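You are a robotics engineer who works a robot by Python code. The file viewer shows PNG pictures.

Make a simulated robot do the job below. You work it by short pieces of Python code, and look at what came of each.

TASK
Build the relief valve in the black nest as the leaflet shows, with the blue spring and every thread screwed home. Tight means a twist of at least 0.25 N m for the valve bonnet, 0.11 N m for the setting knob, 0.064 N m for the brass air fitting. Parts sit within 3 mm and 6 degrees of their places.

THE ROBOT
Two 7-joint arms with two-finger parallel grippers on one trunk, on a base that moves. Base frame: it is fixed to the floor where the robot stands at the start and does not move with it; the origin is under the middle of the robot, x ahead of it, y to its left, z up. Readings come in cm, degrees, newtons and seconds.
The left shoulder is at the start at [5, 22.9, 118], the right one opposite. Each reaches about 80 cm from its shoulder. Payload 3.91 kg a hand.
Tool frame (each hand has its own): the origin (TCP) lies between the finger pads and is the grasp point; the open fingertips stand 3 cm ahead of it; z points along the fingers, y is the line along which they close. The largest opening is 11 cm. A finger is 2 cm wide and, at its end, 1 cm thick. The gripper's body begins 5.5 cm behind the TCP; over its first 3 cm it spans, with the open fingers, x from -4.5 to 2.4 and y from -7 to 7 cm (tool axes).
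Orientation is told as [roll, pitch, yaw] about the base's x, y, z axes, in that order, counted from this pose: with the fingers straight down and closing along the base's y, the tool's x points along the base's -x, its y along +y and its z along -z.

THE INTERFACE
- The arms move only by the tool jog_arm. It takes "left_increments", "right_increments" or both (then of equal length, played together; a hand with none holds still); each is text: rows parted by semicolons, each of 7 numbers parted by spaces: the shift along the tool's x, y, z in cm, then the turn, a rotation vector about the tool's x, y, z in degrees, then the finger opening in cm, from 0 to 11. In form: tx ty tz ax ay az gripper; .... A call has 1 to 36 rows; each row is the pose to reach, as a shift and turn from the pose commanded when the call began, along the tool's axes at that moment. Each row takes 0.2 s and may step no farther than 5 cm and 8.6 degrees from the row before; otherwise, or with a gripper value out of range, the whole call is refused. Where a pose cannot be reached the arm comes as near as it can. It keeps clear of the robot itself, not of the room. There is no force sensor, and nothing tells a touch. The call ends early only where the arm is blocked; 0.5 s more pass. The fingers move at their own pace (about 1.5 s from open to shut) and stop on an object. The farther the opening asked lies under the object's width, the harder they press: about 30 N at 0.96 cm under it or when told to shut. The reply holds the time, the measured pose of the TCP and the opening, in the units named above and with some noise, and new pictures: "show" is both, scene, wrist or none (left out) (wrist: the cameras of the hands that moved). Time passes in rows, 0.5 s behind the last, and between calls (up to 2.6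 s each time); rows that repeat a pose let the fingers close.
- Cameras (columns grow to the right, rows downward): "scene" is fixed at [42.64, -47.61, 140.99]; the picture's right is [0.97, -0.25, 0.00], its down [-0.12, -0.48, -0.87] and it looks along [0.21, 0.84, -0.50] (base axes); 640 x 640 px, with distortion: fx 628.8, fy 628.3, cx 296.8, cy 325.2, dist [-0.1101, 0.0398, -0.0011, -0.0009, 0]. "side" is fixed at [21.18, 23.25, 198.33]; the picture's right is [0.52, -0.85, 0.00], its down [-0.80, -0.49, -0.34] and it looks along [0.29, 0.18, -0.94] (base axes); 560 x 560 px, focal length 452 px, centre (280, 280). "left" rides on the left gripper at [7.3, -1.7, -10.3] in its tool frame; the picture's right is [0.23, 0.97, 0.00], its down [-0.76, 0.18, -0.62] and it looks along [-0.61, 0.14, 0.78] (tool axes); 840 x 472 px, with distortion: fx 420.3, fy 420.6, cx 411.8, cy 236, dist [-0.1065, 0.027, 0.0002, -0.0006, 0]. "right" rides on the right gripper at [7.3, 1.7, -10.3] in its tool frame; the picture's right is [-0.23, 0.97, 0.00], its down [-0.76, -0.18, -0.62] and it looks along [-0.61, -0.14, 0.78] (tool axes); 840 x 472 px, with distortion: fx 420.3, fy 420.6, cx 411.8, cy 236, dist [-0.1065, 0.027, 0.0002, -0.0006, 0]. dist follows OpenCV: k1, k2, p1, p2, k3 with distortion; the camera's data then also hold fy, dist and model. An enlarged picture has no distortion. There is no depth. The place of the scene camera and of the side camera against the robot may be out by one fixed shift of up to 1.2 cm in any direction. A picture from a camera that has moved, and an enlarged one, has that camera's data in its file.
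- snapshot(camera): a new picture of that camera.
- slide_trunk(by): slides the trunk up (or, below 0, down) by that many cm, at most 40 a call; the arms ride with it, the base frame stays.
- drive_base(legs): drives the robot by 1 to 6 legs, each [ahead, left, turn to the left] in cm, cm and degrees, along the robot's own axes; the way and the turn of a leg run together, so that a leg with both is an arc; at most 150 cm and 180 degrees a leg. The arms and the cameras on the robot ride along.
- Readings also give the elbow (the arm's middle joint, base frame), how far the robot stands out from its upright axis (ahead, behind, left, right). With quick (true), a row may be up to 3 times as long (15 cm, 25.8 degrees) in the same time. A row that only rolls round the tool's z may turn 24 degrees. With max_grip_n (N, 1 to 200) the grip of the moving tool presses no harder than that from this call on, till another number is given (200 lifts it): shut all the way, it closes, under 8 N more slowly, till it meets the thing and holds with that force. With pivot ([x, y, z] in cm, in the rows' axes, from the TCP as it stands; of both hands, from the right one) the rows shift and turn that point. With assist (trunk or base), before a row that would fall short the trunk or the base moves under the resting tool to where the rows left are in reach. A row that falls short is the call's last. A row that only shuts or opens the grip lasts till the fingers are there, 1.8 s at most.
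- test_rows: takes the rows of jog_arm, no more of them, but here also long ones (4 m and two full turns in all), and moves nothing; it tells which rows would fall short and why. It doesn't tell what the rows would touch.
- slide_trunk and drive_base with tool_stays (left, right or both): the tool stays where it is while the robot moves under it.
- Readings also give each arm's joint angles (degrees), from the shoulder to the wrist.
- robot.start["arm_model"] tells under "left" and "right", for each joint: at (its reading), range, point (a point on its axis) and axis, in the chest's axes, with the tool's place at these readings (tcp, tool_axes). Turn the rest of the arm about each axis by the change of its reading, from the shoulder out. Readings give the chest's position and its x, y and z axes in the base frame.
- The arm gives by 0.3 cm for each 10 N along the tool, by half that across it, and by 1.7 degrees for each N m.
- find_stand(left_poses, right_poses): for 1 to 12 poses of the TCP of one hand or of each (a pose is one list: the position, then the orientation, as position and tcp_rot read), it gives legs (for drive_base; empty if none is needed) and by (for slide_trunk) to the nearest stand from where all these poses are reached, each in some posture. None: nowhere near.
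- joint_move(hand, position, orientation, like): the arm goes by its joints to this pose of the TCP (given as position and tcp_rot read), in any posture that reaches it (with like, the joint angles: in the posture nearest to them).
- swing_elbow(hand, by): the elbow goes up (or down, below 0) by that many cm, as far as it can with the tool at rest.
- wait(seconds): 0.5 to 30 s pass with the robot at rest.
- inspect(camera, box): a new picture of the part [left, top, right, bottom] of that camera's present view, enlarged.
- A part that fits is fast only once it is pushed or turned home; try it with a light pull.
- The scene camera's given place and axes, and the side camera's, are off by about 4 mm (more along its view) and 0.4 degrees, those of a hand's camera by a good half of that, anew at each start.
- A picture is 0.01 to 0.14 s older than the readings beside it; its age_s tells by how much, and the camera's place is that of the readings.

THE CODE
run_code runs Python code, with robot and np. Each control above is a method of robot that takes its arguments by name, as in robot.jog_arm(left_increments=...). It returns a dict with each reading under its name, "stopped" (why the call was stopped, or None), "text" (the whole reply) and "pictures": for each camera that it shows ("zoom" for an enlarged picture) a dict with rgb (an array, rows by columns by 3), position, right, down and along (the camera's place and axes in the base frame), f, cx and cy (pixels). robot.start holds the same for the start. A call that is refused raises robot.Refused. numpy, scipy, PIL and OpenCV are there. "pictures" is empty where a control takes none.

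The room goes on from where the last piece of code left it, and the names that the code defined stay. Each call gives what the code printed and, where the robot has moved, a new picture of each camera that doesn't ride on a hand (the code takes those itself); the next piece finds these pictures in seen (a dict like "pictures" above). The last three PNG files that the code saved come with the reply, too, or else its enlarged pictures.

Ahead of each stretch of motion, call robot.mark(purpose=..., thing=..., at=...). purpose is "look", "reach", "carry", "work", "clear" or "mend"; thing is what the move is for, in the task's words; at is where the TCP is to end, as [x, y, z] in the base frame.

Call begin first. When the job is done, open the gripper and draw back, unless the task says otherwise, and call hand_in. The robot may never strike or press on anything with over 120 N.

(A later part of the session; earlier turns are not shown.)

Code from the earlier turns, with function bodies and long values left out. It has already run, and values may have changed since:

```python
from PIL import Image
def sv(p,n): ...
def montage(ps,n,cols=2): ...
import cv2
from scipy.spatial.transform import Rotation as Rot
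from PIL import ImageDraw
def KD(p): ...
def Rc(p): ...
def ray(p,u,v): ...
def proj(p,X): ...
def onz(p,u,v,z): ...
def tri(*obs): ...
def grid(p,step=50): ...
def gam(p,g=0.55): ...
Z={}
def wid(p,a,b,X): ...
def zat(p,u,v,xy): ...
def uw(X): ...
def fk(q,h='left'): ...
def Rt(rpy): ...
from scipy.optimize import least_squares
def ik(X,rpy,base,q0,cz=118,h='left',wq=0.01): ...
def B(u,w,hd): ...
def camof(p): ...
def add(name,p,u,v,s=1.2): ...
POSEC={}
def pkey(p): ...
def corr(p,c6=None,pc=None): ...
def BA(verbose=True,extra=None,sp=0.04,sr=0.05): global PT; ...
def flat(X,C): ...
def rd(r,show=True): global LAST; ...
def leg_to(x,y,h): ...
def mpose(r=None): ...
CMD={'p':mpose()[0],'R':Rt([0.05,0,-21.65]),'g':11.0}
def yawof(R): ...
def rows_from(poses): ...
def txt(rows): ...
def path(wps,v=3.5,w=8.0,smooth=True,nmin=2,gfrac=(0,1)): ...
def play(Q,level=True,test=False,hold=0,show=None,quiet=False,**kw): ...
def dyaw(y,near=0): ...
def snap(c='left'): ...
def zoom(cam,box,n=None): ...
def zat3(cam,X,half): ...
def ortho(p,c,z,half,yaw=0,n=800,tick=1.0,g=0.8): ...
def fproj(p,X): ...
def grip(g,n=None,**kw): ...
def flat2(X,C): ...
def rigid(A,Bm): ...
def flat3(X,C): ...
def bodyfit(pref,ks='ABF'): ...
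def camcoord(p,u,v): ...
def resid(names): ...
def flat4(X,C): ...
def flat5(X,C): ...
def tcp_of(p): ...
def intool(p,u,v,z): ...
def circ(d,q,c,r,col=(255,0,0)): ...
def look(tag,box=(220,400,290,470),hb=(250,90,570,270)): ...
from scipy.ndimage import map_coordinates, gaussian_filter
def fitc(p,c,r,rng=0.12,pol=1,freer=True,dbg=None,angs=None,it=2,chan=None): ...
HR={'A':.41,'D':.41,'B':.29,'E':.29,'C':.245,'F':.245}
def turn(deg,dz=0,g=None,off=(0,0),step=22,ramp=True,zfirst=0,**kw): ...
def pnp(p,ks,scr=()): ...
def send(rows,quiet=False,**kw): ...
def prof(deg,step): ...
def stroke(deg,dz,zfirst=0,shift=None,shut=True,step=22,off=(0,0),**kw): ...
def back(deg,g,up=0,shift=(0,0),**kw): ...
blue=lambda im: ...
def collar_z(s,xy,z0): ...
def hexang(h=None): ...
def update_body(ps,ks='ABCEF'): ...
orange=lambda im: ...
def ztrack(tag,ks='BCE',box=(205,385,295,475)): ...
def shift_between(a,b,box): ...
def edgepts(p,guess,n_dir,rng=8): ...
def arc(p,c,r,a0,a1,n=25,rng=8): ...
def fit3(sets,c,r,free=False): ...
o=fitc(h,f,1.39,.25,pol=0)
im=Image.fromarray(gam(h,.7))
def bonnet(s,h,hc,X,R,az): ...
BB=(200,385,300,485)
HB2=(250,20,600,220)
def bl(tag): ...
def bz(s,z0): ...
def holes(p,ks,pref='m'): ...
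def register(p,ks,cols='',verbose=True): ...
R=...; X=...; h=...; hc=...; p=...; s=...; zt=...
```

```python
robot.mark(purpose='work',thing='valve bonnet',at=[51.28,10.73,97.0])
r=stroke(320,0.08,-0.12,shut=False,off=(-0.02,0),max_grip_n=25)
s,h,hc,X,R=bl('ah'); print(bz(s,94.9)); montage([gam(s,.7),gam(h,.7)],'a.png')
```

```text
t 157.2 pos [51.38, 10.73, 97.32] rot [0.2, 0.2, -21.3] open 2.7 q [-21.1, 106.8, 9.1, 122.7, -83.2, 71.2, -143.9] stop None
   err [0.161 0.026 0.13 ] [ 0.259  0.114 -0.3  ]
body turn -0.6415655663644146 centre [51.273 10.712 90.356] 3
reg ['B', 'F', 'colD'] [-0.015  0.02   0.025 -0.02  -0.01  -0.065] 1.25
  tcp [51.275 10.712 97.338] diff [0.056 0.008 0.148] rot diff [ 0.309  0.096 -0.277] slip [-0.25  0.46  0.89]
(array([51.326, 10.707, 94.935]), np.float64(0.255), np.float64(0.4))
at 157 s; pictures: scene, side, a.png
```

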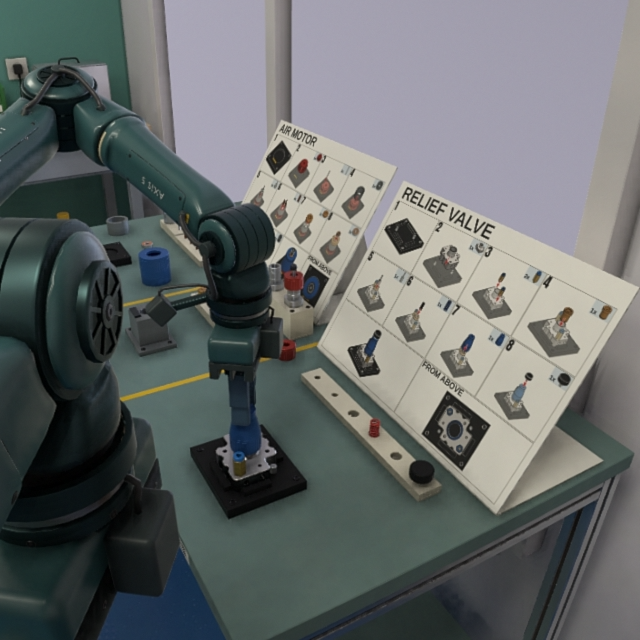

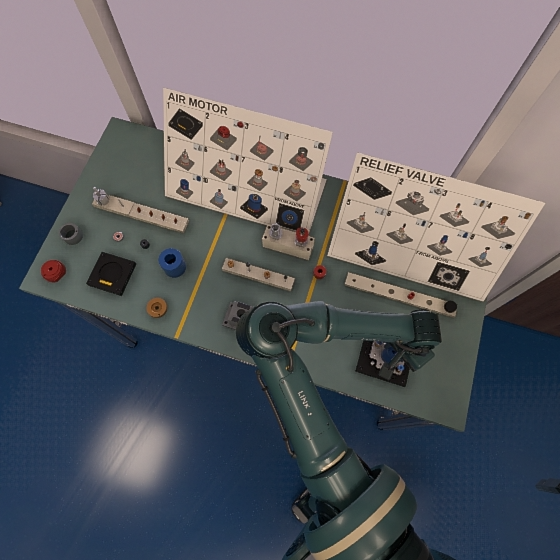

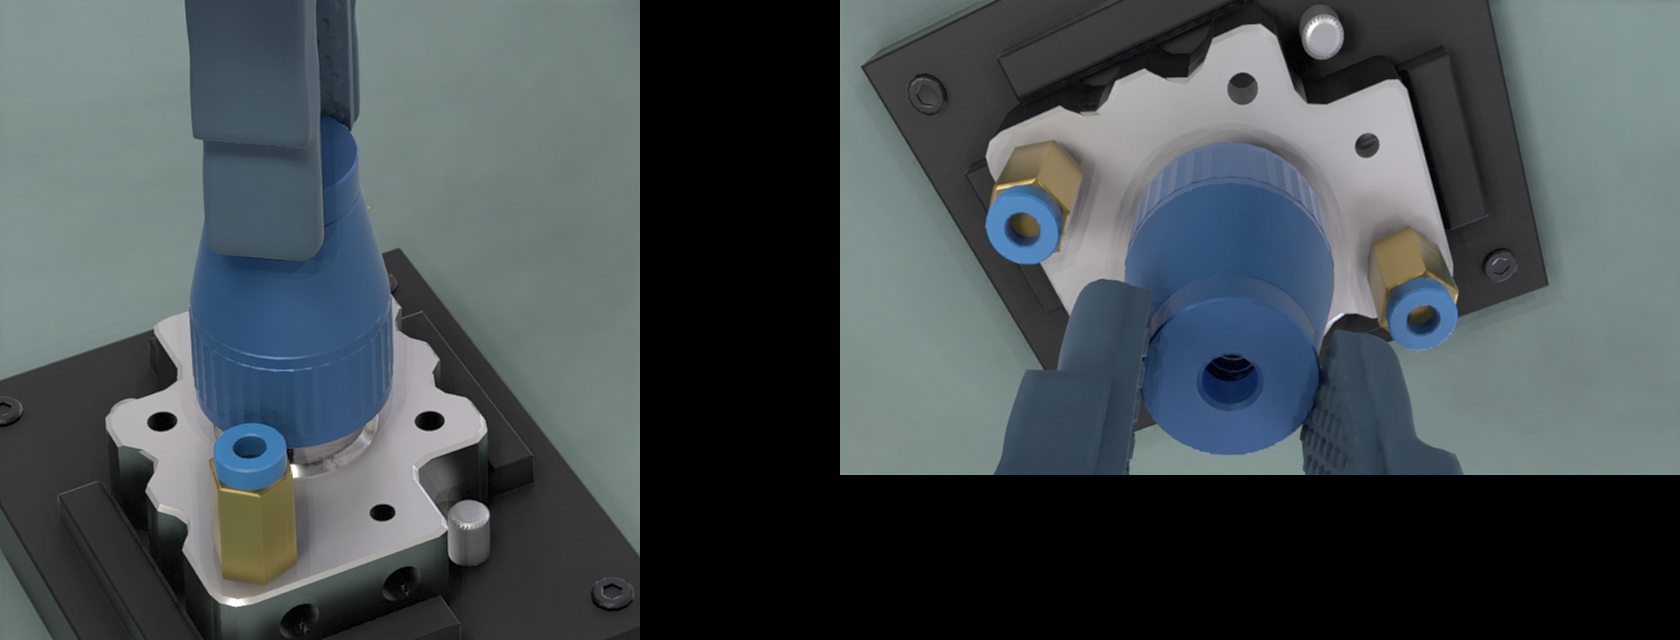

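```python
r=back(316,3.5,up=0.05)
s,h,hc,X,R=bl('ai'); b=bz(s,94.88); print(b, 'tool',R.T@(b[0]-X)); montage([gam(s,.7),gam(h,.7)],'a.png')
```

```text
t 161.1 pos [51.22, 10.86, 97.25] rot [-0.2, 0.1, -64.8] open 3.51 q [-21.1, 135.4, -8.4, 122.6, -61.8, 42.7, 161.9] stop None
   err [0.001 0.156 0.01 ] [0.006 0.224 0.201]
body turn -0.6432382690555958 centre [51.274 10.713 90.356] 3
reg ['B', 'F', 'colD'] [-0.04  -0.001 -0.011 -0.042  0.101 -0.021] 0.9
  tcp [51.313 10.766 97.27 ] diff [0.094 0.062 0.03 ] rot diff [0.092 0.246 0.318] slip [-4.19  5.24  0.91]
(array([51.283, 10.714, 94.887]), np.float64(0.429), np.float64(0.91)) tool [-0.042 -0.042  2.383]
at 161 s; pictures: scene, side, a.png
```

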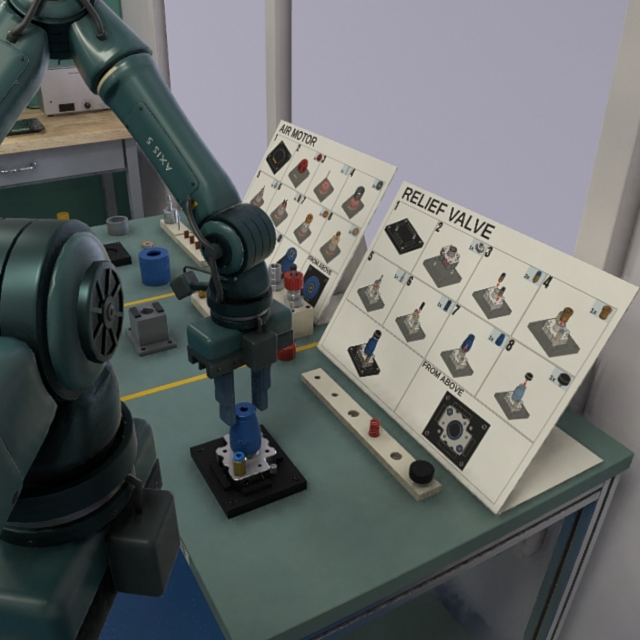

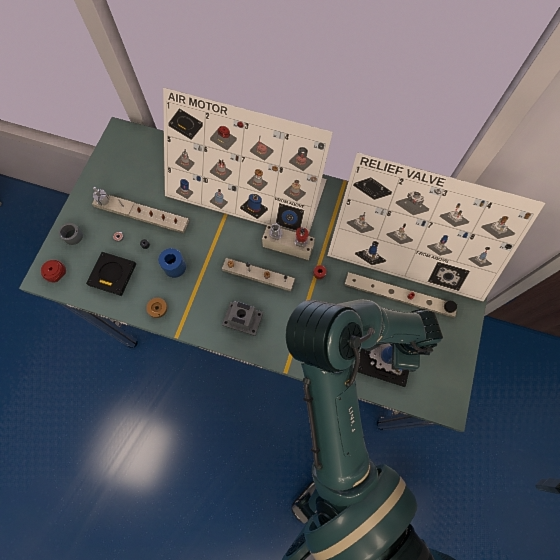

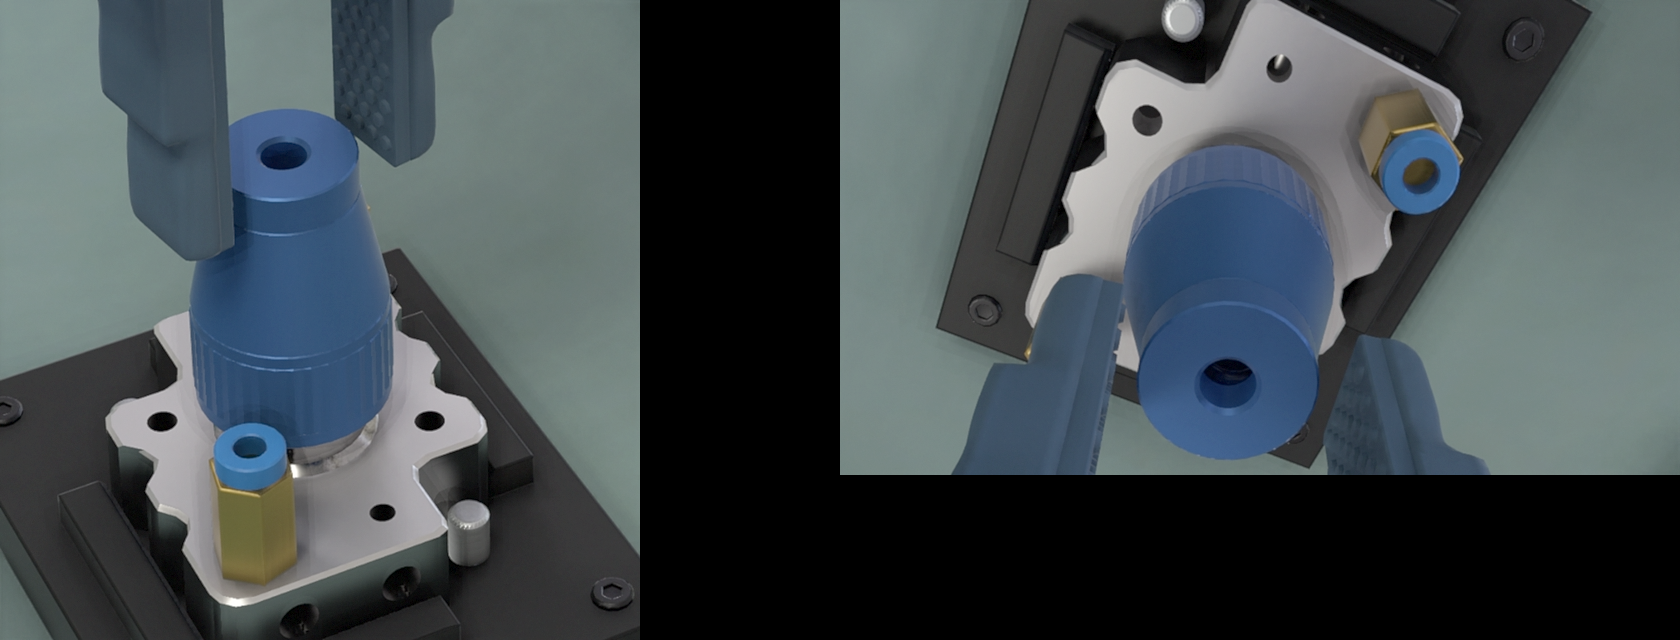

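```python
r=stroke(335,0.14,0.03,shift=(-0.02,-0.02),off=(-0.015,0))
s,h,hc,X,R=bl('aj')
r=back(335,3.5,up=0.03)
s,h,hc,X,R=bl('ak'); b=bz(s,94.74); print(b, 'tool',R.T@(b[0]-X)); montage([gam(s,.7),gam(Z['ajc'],.7)],'a.png')
```

```text
t 165.4 pos [51.22, 10.71, 97.18] rot [0.1, 0.4, -40.2] open 2.74 q [-22.5, 106.6, 9.9, 122.6, -83.8, 71.1, -162.7] stop None
   err [0.016 0.037 0.11 ] [ 0.334  0.242 -0.2  ]
body turn -0.8141123601051757 centre [51.26  10.715 90.356] 3
reg ['B', 'F', 'colD'] [ 0.002 -0.001  0.004  0.008  0.011  0.   ] 0.81
  tcp [51.285 10.697 97.148] diff [0.08  0.024 0.078] rot diff [ 0.368  0.213 -0.255] slip [0.02 1.91 0.84]
t 169.3 pos [51.22, 10.71, 97.21] rot [-0.3, 0.2, -64.6] open 3.5 q [-20.7, 133.4, -7.3, 122.6, -63.8, 44.7, 163.5] stop None
   err [0.016 0.037 0.11 ] [0.053 0.357 0.401]
body turn -0.8153452185848917 centre [51.259 10.714 90.356] 3
reg ['B', 'F', 'colD'] [ 0.064  0.016 -0.01   0.035 -0.075 -0.066] 0.75
  tcp [51.275 10.698 97.207] diff [0.07  0.024 0.107] rot diff [0.127 0.129 0.292] slip [-1.03 -1.84  0.9 ]
(array([51.266, 10.716, 94.748]), np.float64(0.431), np.float64(0.91)) tool [0.013 0.003 2.459]
at 169 s; pictures: scene, side, a.png
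```

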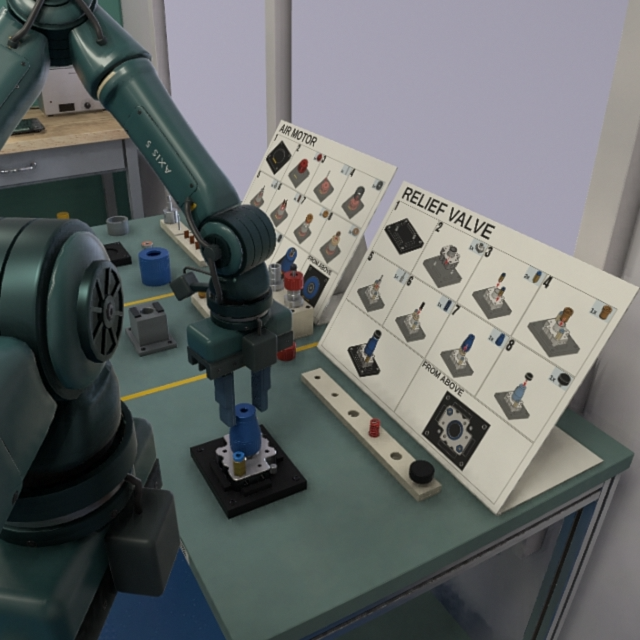

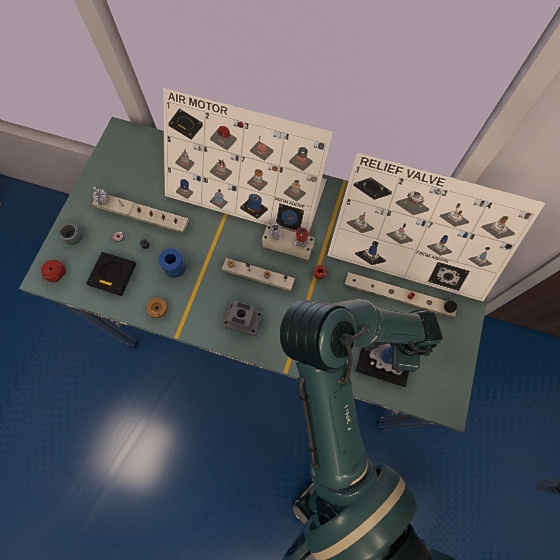

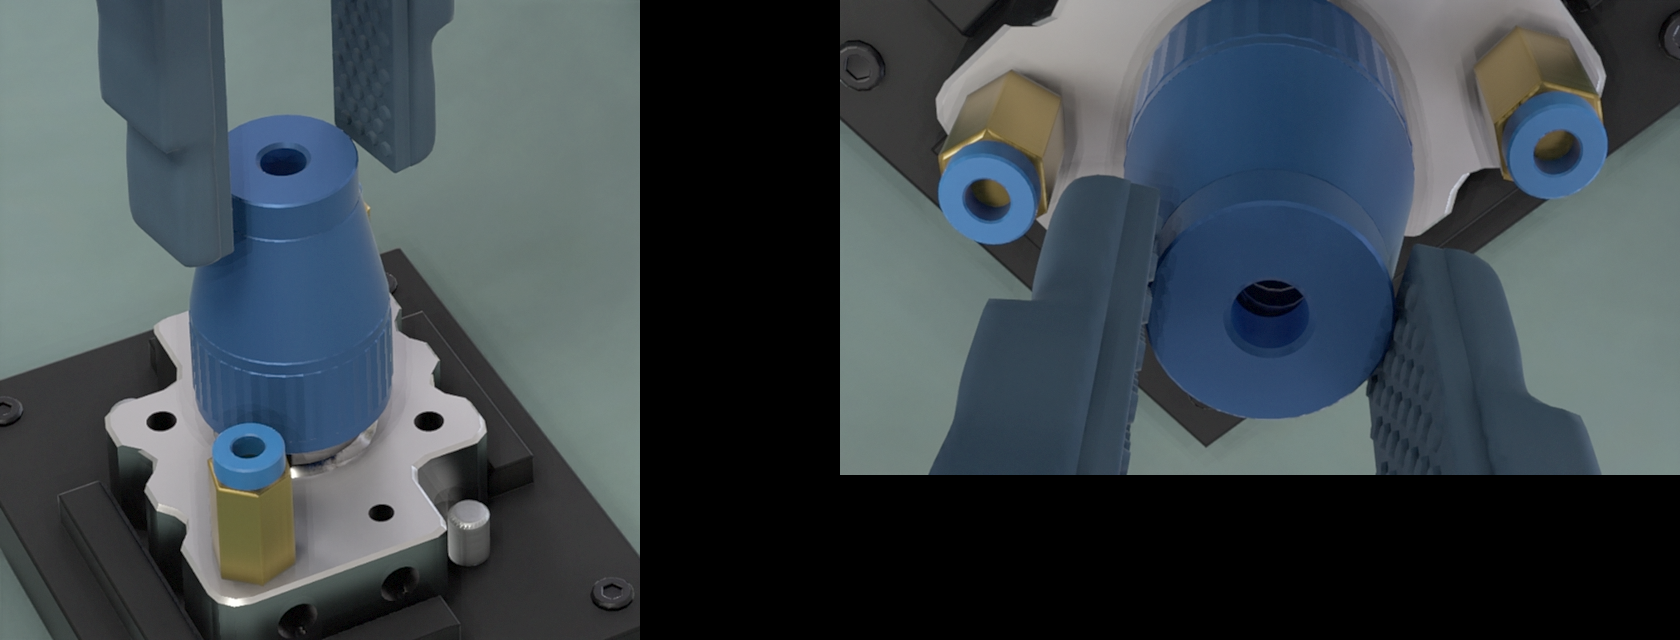

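```python
r=stroke(335,0.14,0.03)
s,h,hc,X,R=bl('al'); print(shift_between(Z['ajs'],s,(200,330,385,420)),shift_between(Z['ajs'],s,(140,400,185,440)))
montage([gam(s,.7),gam(hc,.7)],'a.png')
```

```text
t 173.7 pos [51.33, 10.58, 97.04] rot [0.2, 0.5, -40.1] open 2.56 q [-22.7, 106.5, 10.3, 122.6, -83.7, 71.4, -162.4] stop None
   err [ 0.126 -0.093  0.11 ] [ 0.475  0.254 -0.101]
body turn -0.8099536761527931 centre [51.259 10.716 90.356] 3
reg ['B', 'F'] [ 0.028 -0.037 -0.003  0.087  0.052 -0.018] 0.3
  tcp [51.287 10.707 97.039] diff [0.082 0.034 0.109] rot diff [ 0.327  0.245 -0.053] slip [0.14 0.19 0.84]
(np.float64(0.6276297569274902), np.float64(5.899657495319843), np.float32(0.9001099)) (np.float64(-0.06681082397699356), np.float64(0.007562983315438032), np.float32(0.9994088))
at 174 s; pictures: scene, side, a.png
```

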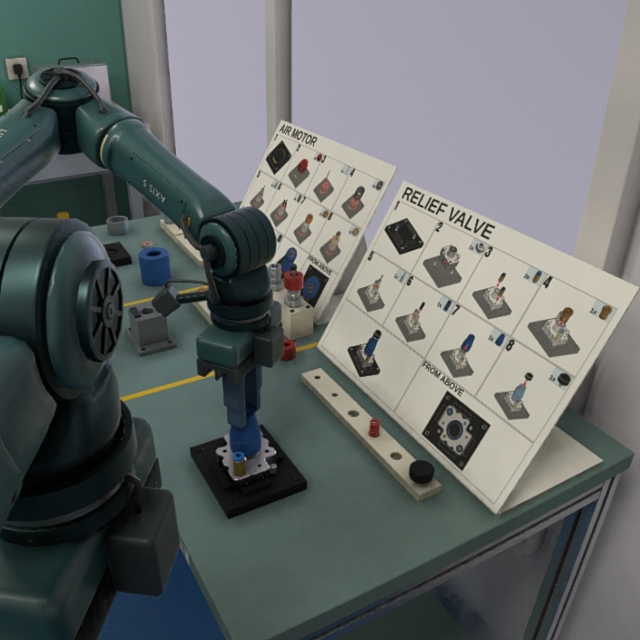

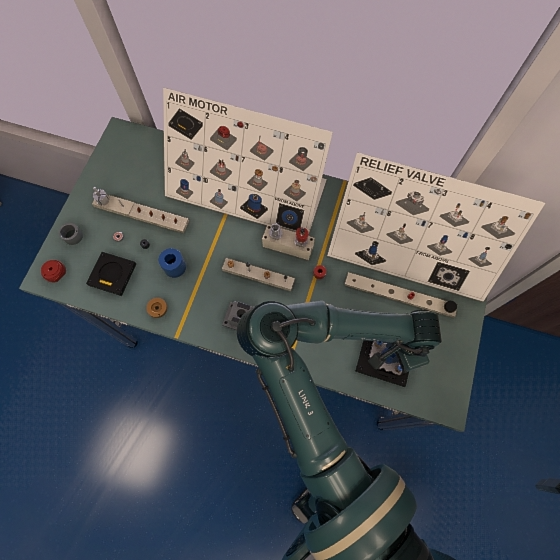

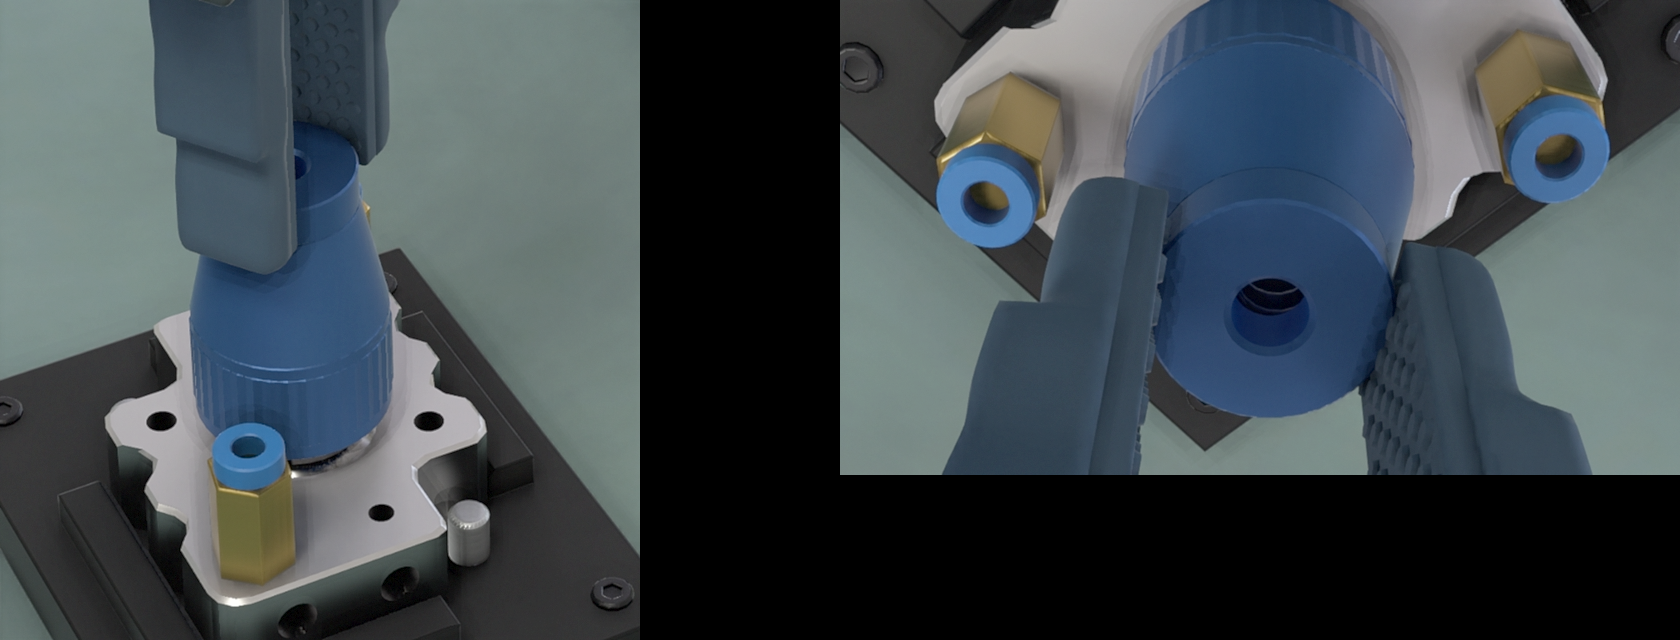

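```python
r=back(335,3.5,up=-0.04)
s,h,hc,X,R=bl('am'); b=bz(s,94.6); print(b, 'tool',R.T@(b[0]-X))
KB=(225,385,355,455)
def knurl(): return zoom('scene',[228,428,264,458])
k0=knurl(); sprev=s; ks=[k0]
for i,a in enumerate((75,35,35)):
    r=stroke(a,a/360*.15,0.02 if i==0 else 0,shut=(i==0),step=18)
    s,h,hc,X,R=bl('an%d'%i); k=knurl(); ks.append(k)
    print(a,'adv px',np.round(shift_between(sprev,s,(235,340,370,400)),2)); sprev=s
    lag=np.degrees(Rot.from_matrix(R@CMD['R'].T).as_rotvec())[2]
    if lag>0.7 or r['stopped']: break
montage([gam(k,.7) for k in ks],'a.png')
```

```text
t 177.6 pos [51.42, 10.89, 97.01] rot [-0.3, 0.4, -64.6] open 3.54 q [-21.1, 132.2, -6.7, 122.5, -65.3, 45.5, 164.6] stop None
   err [0.216 0.217 0.12 ] [0.234 0.442 0.401]
body turn -0.8299330396599777 centre [51.258 10.715 90.356] 3
reg ['B', 'F', 'colD'] [-0.041  0.015 -0.033 -0.084  0.057 -0.02 ] 0.78
  tcp [51.318 10.715 96.974] diff [0.114 0.042 0.084] rot diff [0.293 0.534 0.406] slip [-1.46  3.99  0.9 ]
(array([51.265, 10.717, 94.608]), np.float64(0.429), np.float64(0.91)) tool [ 0.004 -0.033  2.367]
t 179.8 pos [51.39, 10.9, 96.98] rot [-0.3, -0.1, -140.1] open 2.74 q [-19.7, 121.4, -1.6, 122.6, -74.4, 55.8, 94.1] stop None
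   err [0.186 0.227 0.141] [ 0.166  0.269 -0.1  ]
body turn -0.8134928087891519 centre [51.258 10.717 90.356] 3
reg ['C', 'E', 'F'] [ 0.001 -0.046  0.008  0.067 -0.1    0.065] 0.3
  tcp [51.293 10.684 96.897] diff [0.089 0.011 0.058] rot diff [0.11 0.26 0.02] slip [0.47 5.91 0.85]
75 adv px [-1.32  1.15  0.87]
t 180.6 pos [51.39, 10.91, 96.99] rot [-0.2, 0.0, -174.9] open 2.55 q [-19.4, 117.6, 0.3, 122.8, -77.2, 59.4, 60.5] stop None
   err [0.186 0.237 0.166] [0.199 0.018 0.1  ]
body turn -0.8412261870993882 centre [51.259 10.717 90.356] 3
reg ['C', 'E', 'F'] [ 0.018 -0.045  0.061  0.021 -0.082 -0.043] 0.43
  tcp [51.278 10.692 96.886] diff [0.074 0.019 0.062] rot diff [0.024 0.047 0.082] slip [0.08 6.48 0.89]
35 adv px [0.13 0.04 0.9 ]
t 181.5 pos [51.41, 10.91, 96.98] rot [0.1, -0.4, 150.6] open 2.56 q [-19.7, 114.5, 2.4, 122.6, -78.9, 62.5, 26.6] stop None
   err [0.206 0.237 0.17 ] [0.111 0.397 0.601]
body turn -0.8469781483565814 centre [51.259 10.718 90.356] 3
reg ['C', 'E'] [-0.028 -0.03  -0.019  0.021 -0.068 -0.007] 0.49
  tcp [51.308 10.686 96.961] diff [0.104 0.013 0.152] rot diff [0.025 0.316 0.723] slip [-0.61  7.36  0.84]
35 adv px [-1.2   0.07  0.93]
at 181 s; pictures: scene, side, a.png
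```

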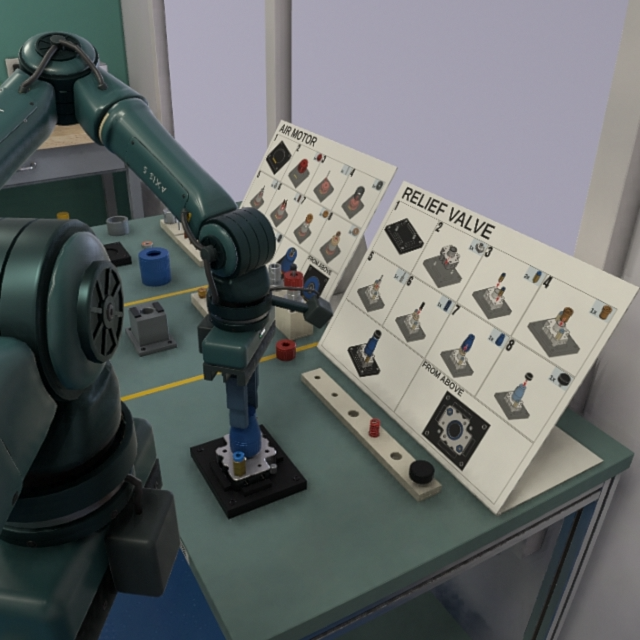

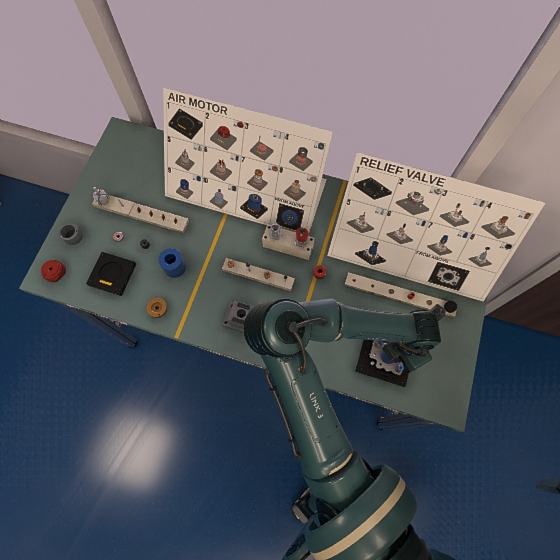

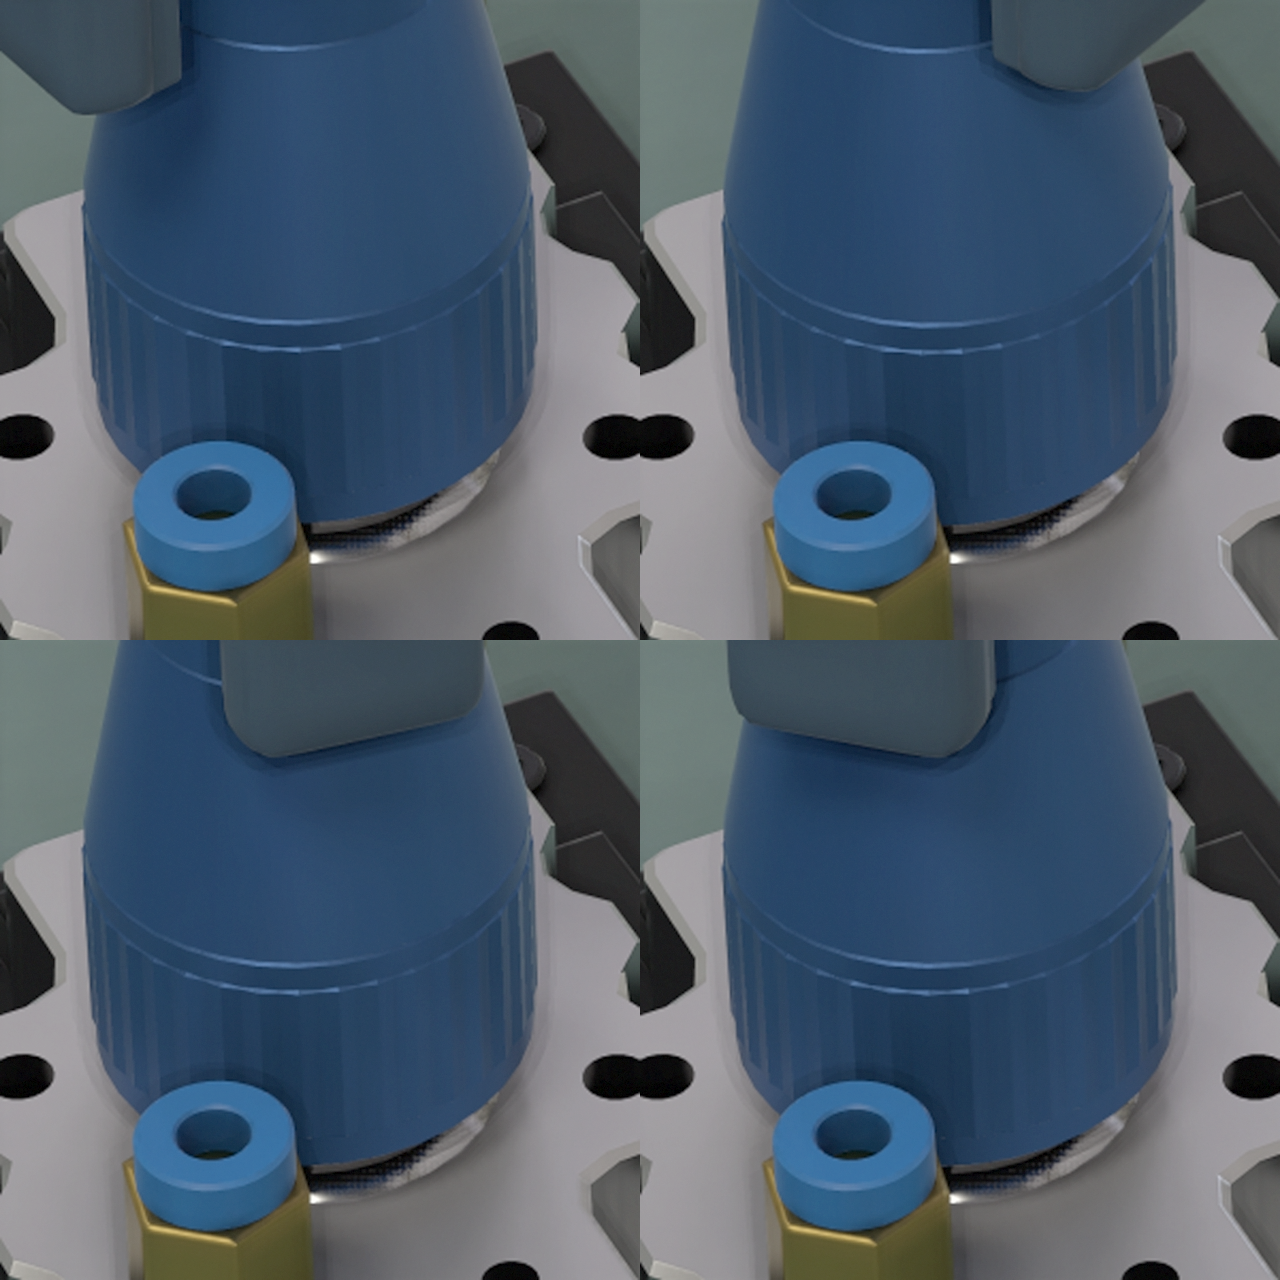

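```python
def unwrap(p,c,r,z0,z1,a0=200,a1=330,n=650):
    a=np.radians(np.linspace(a0,a1,n)); zz=np.linspace(z1,z0,80); A_,Zz=np.meshgrid(a,zz)
    X=np.c_[c[0]+r*np.cos(A_).ravel(),c[1]+r*np.sin(A_).ravel(),Zz.ravel()]; uv=fproj(corr(p),X).reshape(80,n,2).astype(np.float32)
    return cv2.remap(p['rgb'],uv[...,0],uv[...,1],cv2.INTER_CUBIC)
ims=[]
for k in ks:
    u=unwrap(k,[51.275,10.715],1.98,90.0,91.2).astype(float).mean(2); u=u-gaussian_filter(u,(0,25)); ims.append(np.repeat(np.clip(128+u*14,0,255).astype(np.uint8)[...,None],3,2))
M=np.vstack(ims); Image.fromarray(M).resize((1300,640),Image.BICUBIC).save('a.png')
```

```text
at 181 s; pictures: a.png
```

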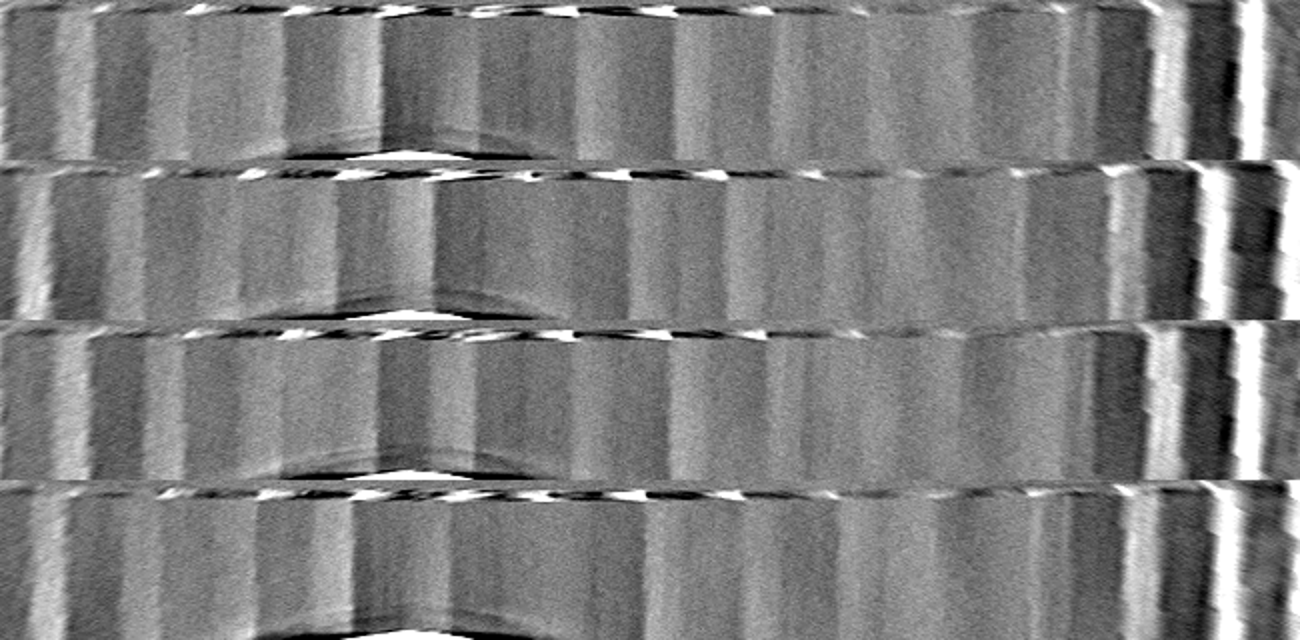

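```python
hA=zoom('left',[200,0,650,255]); kA=knurl()
r=send([[0,0,0,0,0,0,3.6]])
hB=zoom('left',[200,0,650,255]); kB=knurl()
def hand_turn(hA,hB,z=86.31,rmin=3.3):
    """turn of the hand about the upright between two hand pictures, from the fixed nest and bench in them"""
    POSEC.pop(pkey(hA),None); qa=corr(hA); ga=cv2.cvtColor(gam(hA,.6),cv2.COLOR_RGB2GRAY); gb=cv2.cvtColor(gam(hB,.6),cv2.COLOR_RGB2GRAY)
    F=[]
    for k in ('sNL','sNR','sFL','sFR','NL','NR','FL','FR','pinNL','pinFR'): F.append((k,PT[k]))
    for k in 'BCEF': F.append((k,PT['m'+k]))
    for k in 'AD': F.append((k,np.r_[PT['m'+k][:2],91.17]))
    M=[]
    for k,P_ in F:
        u,v=fproj(qa,P_[None])[0].round().astype(int); w=22
        if not(w+31<u<ga.shape[1]-w-31 and w+31<v<ga.shape[0]-w-31): continue
        try: dx,dy,sc=shift_between({'rgb':gam(hA,.6)},{'rgb':gam(hB,.6)},(u-w,v-w,u+w,v+w))
        except Exception: continue
        sd_=ga[v-w:v+w,u-w:u+w].std(); print('  ',k,(u,v),round(dx,2),round(dy,2),round(float(sc),2),round(sd_,1))
        M.append((k,P_,np.array([dx,dy]),sc,sd_))
    return qa,M
def fit_turn(qa,M,keys):
    c=PT['mN']
    def f(x):
        out=[]
        for k,P_,d,_,_ in M:
            if k in keys: P2=Rot.from_euler('z',-x[3],degrees=True).apply(P_-c)+c-x[:3]; out.append(fproj(qa,P2[None])[0]-fproj(qa,P_[None])[0]-d)
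        return np.r_[np.concatenate(out)/.2,x[:3]/.2]
    s=least_squares(f,np.zeros(4)); return s.x,np.abs(s.fun[:-3]).max()*.2,np.sqrt(np.diag(np.linalg.inv(s.jac.T@s.jac)))[3]
qa,M=hand_turn(hA,hB); montage([gam(hA,.6),gam(hB,.6)],'a.png',1)
```

```text
t 182.0 pos [51.41, 10.92, 96.99] rot [0.0, -0.2, 150.1] open 3.56 q [-19.7, 114.5, 2.4, 122.6, -79.0, 62.5, 26.1] stop None
   err [0.206 0.247 0.18 ] [0.1   0.173 0.1  ]
   sNL (np.int64(327), np.int64(377)) 1.59 1.17 0.66 11.0
   sNR (np.int64(622), np.int64(226)) 0.67 -1.87 0.96 12.9
   sFL (np.int64(157), np.int64(158)) 0.3 3.02 0.94 10.6
   NR (np.int64(663), np.int64(236)) 0.8 -2.04 1.0 26.0
   FL (np.int64(108), np.int64(143)) 0.46 3.32 0.99 24.9
   pinNL (np.int64(352), np.int64(317)) -21.72 26.74 0.59 15.5
   pinFR (np.int64(451), np.int64(68)) -1.31 0.0 1.0 70.6
   B (np.int64(401), np.int64(309)) 0.26 0.02 0.99 18.1
   C (np.int64(499), np.int64(147)) -0.65 -0.59 0.99 47.0
   E (np.int64(394), np.int64(117)) -0.97 0.58 0.99 45.9
   A (np.int64(557), np.int64(282)) 0.38 -1.17 0.99 33.4
   D (np.int64(234), np.int64(252)) 0.37 1.86 0.98 35.3
at 182 s; pictures: scene, side, a.png
```

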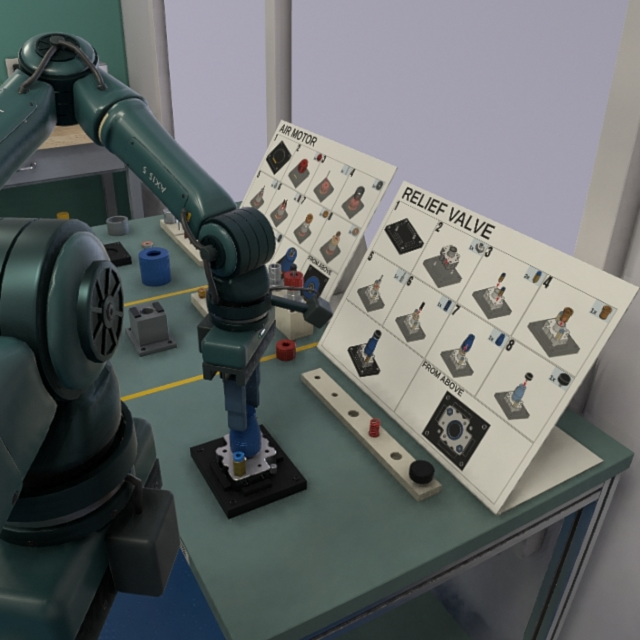

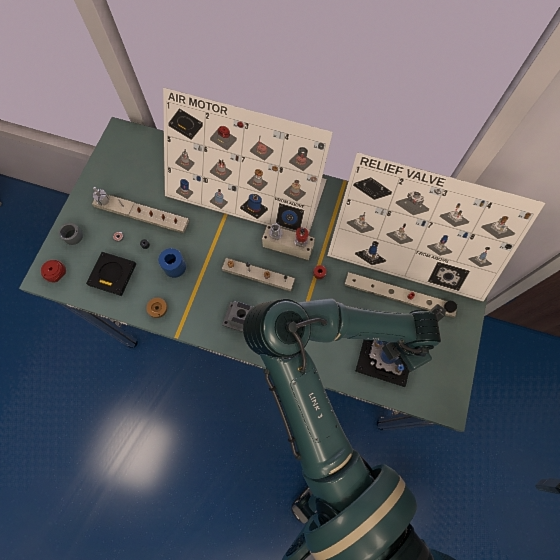

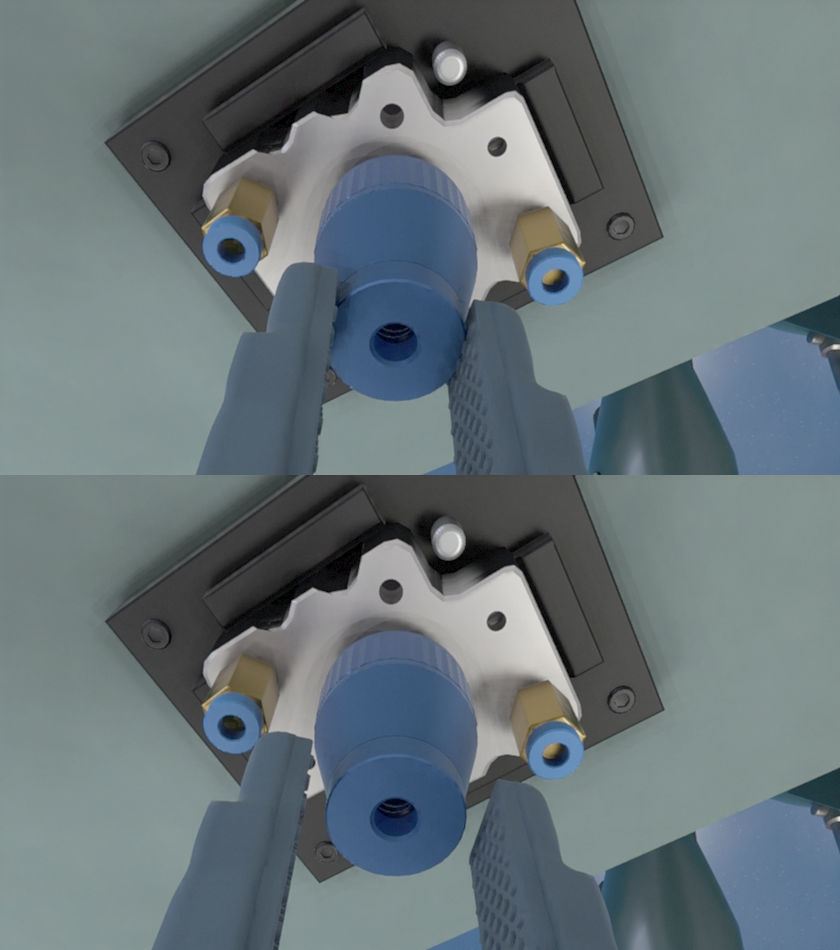

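```python
print(fit_turn(qa,M,('sNR','sFL','NR','FL','pinFR')))
r=stroke(16,0.0,step=8,max_grip_n=42)
hA=zoom('left',[200,0,650,255]); kC=knurl()
robot.mark(purpose='clear',thing='valve bonnet',at=[51.3,10.7,99])
r=send([[0,0,0,0,0,0,3.7]],max_grip_n=200)
hB=zoom('left',[200,0,650,255]); kD=knurl()
qa,M=hand_turn(hA,hB); print(fit_turn(qa,M,[m[0] for m in M if m[3]>.93 and m[0] in('sNR','sFL','NR','FL','FR','sFR','pinFR')]))
ims=[]
for k in (ks[-1],kB,kC,kD):
    u=unwrap(k,[51.275,10.715],1.98,90.0,91.2).astype(float).mean(2); u=u-gaussian_filter(u,(0,25)); ims.append(np.repeat(np.clip(128+u*14,0,255).astype(np.uint8)[...,None],3,2))
Image.fromarray(np.vstack(ims)).resize((1300,640),Image.BICUBIC).save('a.png')
Z['k1']=zoom('scene',[395,445,450,500]); Z['k2']=zoom('side',[430,288,470,328]); montage([gam(Z['k1'],.5),gam(Z['k2'],.5)],'b.png')
```

```text
(array([ 0.014, -0.003,  0.007, -0.564]), np.float64(0.1510839058937563), np.float64(0.020941883919053418))
t 183.3 pos [51.16, 10.7, 96.91] rot [0.0, -0.2, 134.9] open 2.55 q [-20.0, 113.5, 3.2, 122.7, -79.8, 63.6, 11.3] stop None
   err [-0.044  0.027  0.1  ] [0.143 0.14  0.9  ]
t 183.8 pos [51.16, 10.7, 96.91] rot [0.0, -0.3, 134.0] open 3.72 q [-20.0, 113.4, 3.3, 122.7, -79.8, 63.7, 10.3] stop None
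   err [-0.044  0.027  0.1  ] [0.216 0.208 0.   ]
   sNL (np.int64(387), np.int64(390)) 4.27 0.31 0.97 14.2
   sNR (np.int64(647), np.int64(164)) 0.7 -4.91 0.96 13.5
   sFL (np.int64(175), np.int64(223)) 1.73 4.35 0.93 10.1
   NL (np.int64(388), np.int64(419)) 4.44 0.25 0.99 25.3
   NR (np.int64(696), np.int64(161)) 0.88 -5.44 0.99 17.2
   FL (np.int64(129), np.int64(222)) 2.2 4.83 0.99 26.4
   pinNL (np.int64(393), np.int64(327)) 0.18 0.02 0.99 34.0
   pinFR (np.int64(422), np.int64(57)) -2.83 -0.16 1.0 68.6
   B (np.int64(434), np.int64(307)) 5.29 6.69 0.77 3.7
   C (np.int64(488), np.int64(122)) -1.75 -1.51 0.99 44.9
   E (np.int64(375), np.int64(123)) -1.8 0.82 1.0 42.1
   F (np.int64(339), np.int64(307)) 26.24 -20.88 0.41 14.5
   A (np.int64(575), np.int64(242)) 0.07 -2.86 0.99 33.3
   D (np.int64(250), np.int64(295)) -2.15 1.89 0.56 36.3
(array([ 0.005,  0.005,  0.01 , -1.084]), np.float64(0.2192021840874645), np.float64(0.02390396511683752))
at 184 s; pictures: scene, side, a.png, b.png
```

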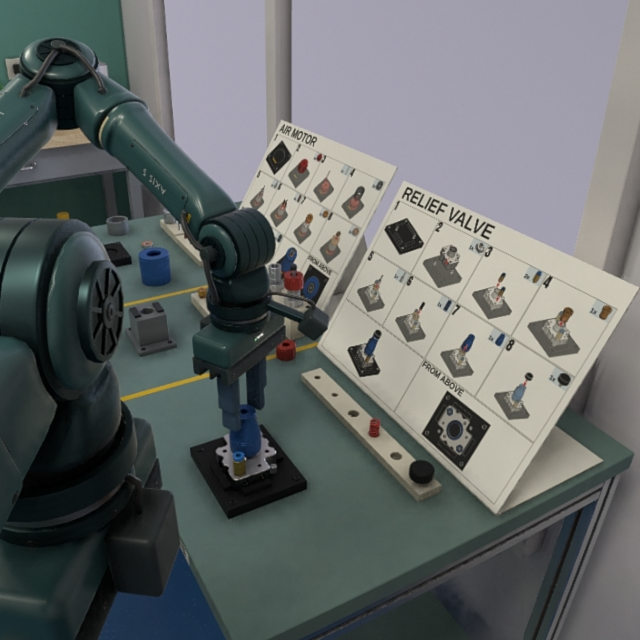

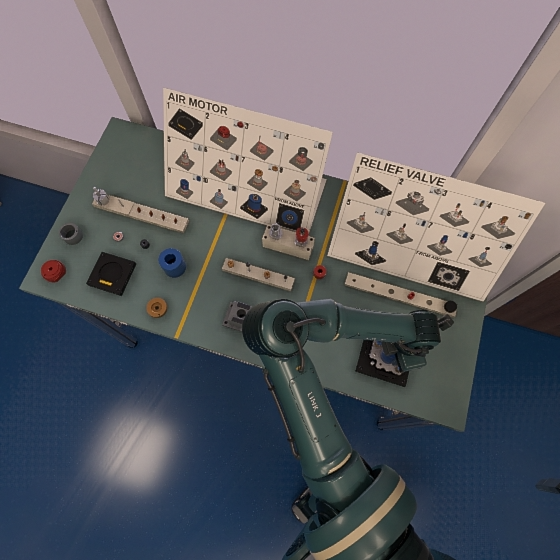

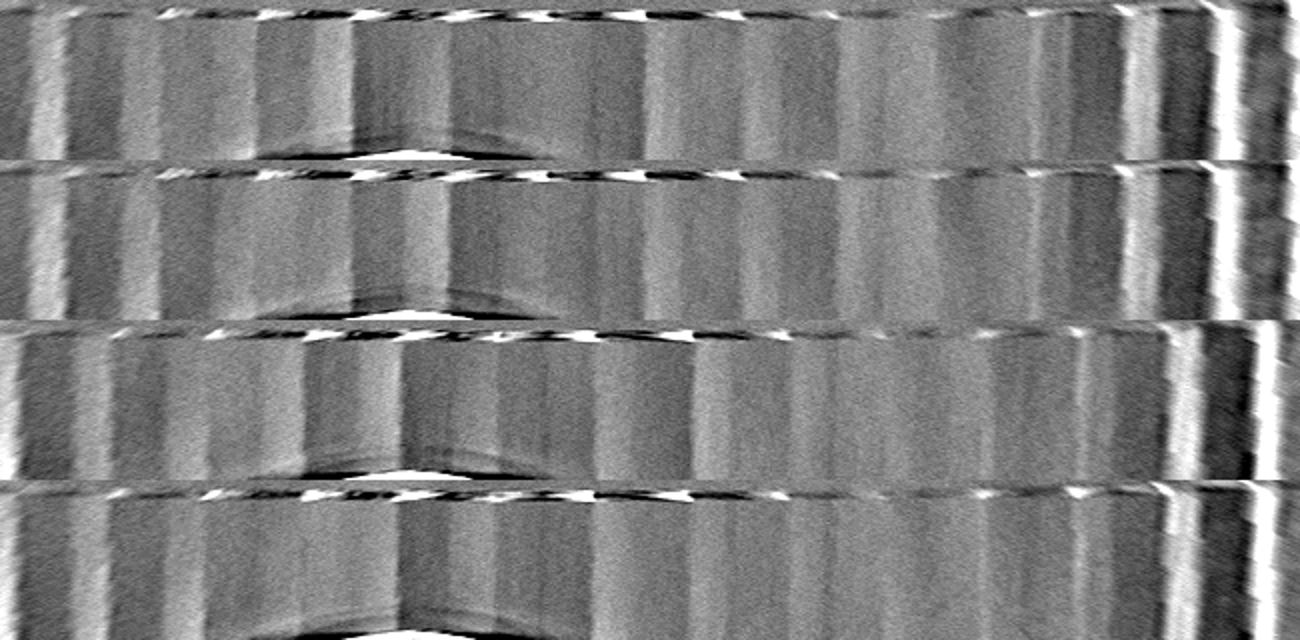

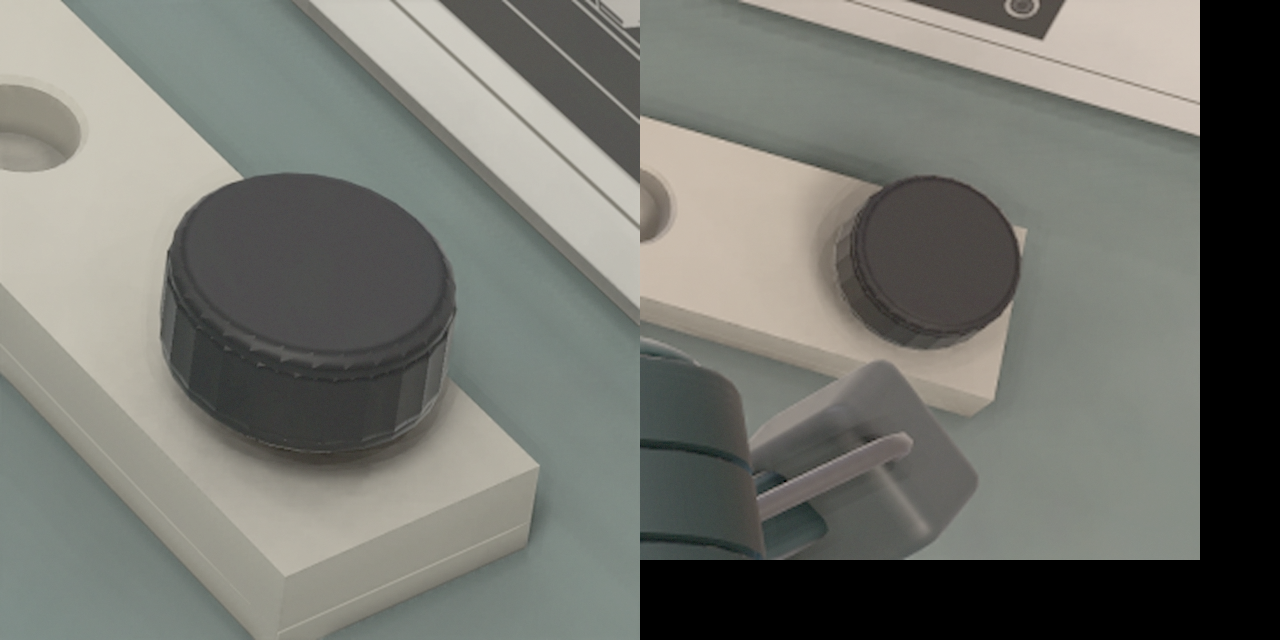

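```python
c=np.array([71.3,2.9,87.95])
for it in range(2):
    S2=[(Z['k1'],arc(Z['k1'],c,1.5,0,140,rng=8)),(Z['k2'],arc(Z['k2'],c,1.5,-90,70,rng=8))]
    x,e=fit3(S2,c,1.5,True); c=x[:3]; print('knob',x,e)
q=corr(Z['k1']); tdir=(c-q['position'])[:2]; tdir/=np.linalg.norm(tdir); print(zat(q,300,376,c[:2]-1.57*tdir),zat(q,295,447,c[:2]-1.57*tdir))
f=c; p0=CMD['p'].copy(); dy=dyaw(224,90)
robot.mark(purpose='reach',thing='setting knob',at=[float(f[0]),float(f[1]),89.9])
Q=path([(p0+[0,0,1.7],0,3.7),(p0+[2.5,-1,2.2],10,4),([f[0]-2.6,f[1]+1,94.4],dy-8,4.8),([f[0]-.12,f[1]+.03,92.2],dy,4.8)],v=2.4,w=8.3)
t=play(Q,test=True); t2=play(np.vstack([Q,[f[0],f[1],89.8,dy,4.8]]),test=True); print(t,t2)
assert t.startswith('every') and t2.startswith('every')
r=play(Q)
h=zoom('left',[310,80,510,210]); Z['ka']=h; X,R=tcp_of(h)
o=fitc(h,f+[0,0,-.05],1.53,.25,pol=0); print(X,o,o[0]-X)
im=Image.fromarray(gam(h,.5)); circ(ImageDraw.Draw(im),corr(h),o[0],o[1]); im.save('a.png')
Z['bs']=zoom('scene',[200,390,300,490]); Z['bd']=zoom('side',[355,320,422,387]); montage([gam(Z['bs'],.7),gam(Z['bd'],.7)],'b.png')
```

```text
knob [71.308  2.859 88.024  1.471] 0.009137456331463551
knob [71.311  2.858 88.022  1.471] 0.009132530266711769
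[70.568  1.474 87.93 ] [70.611  1.45  86.938]
every row is in reach left hand would fall short: row 15 (row 15: joint 1, 2 at its end (1 is at the shoulder); short by 2.5 cm and 0.0 degrees; another posture of the arm reaches the last pose; with assist the robot looks for a place from which the rows are in reach)
Traceback (most recent call last):
  File "code83", line 10, in <module>
    assert t.startswith('every') and t2.startswith('every')
           ^^^^^^^^^^^^^^^^^^^^^^^^^^^^^^^^^^^^^^^^^^^^^^^^
AssertionError
at 184 s; pictures: scene, side
```

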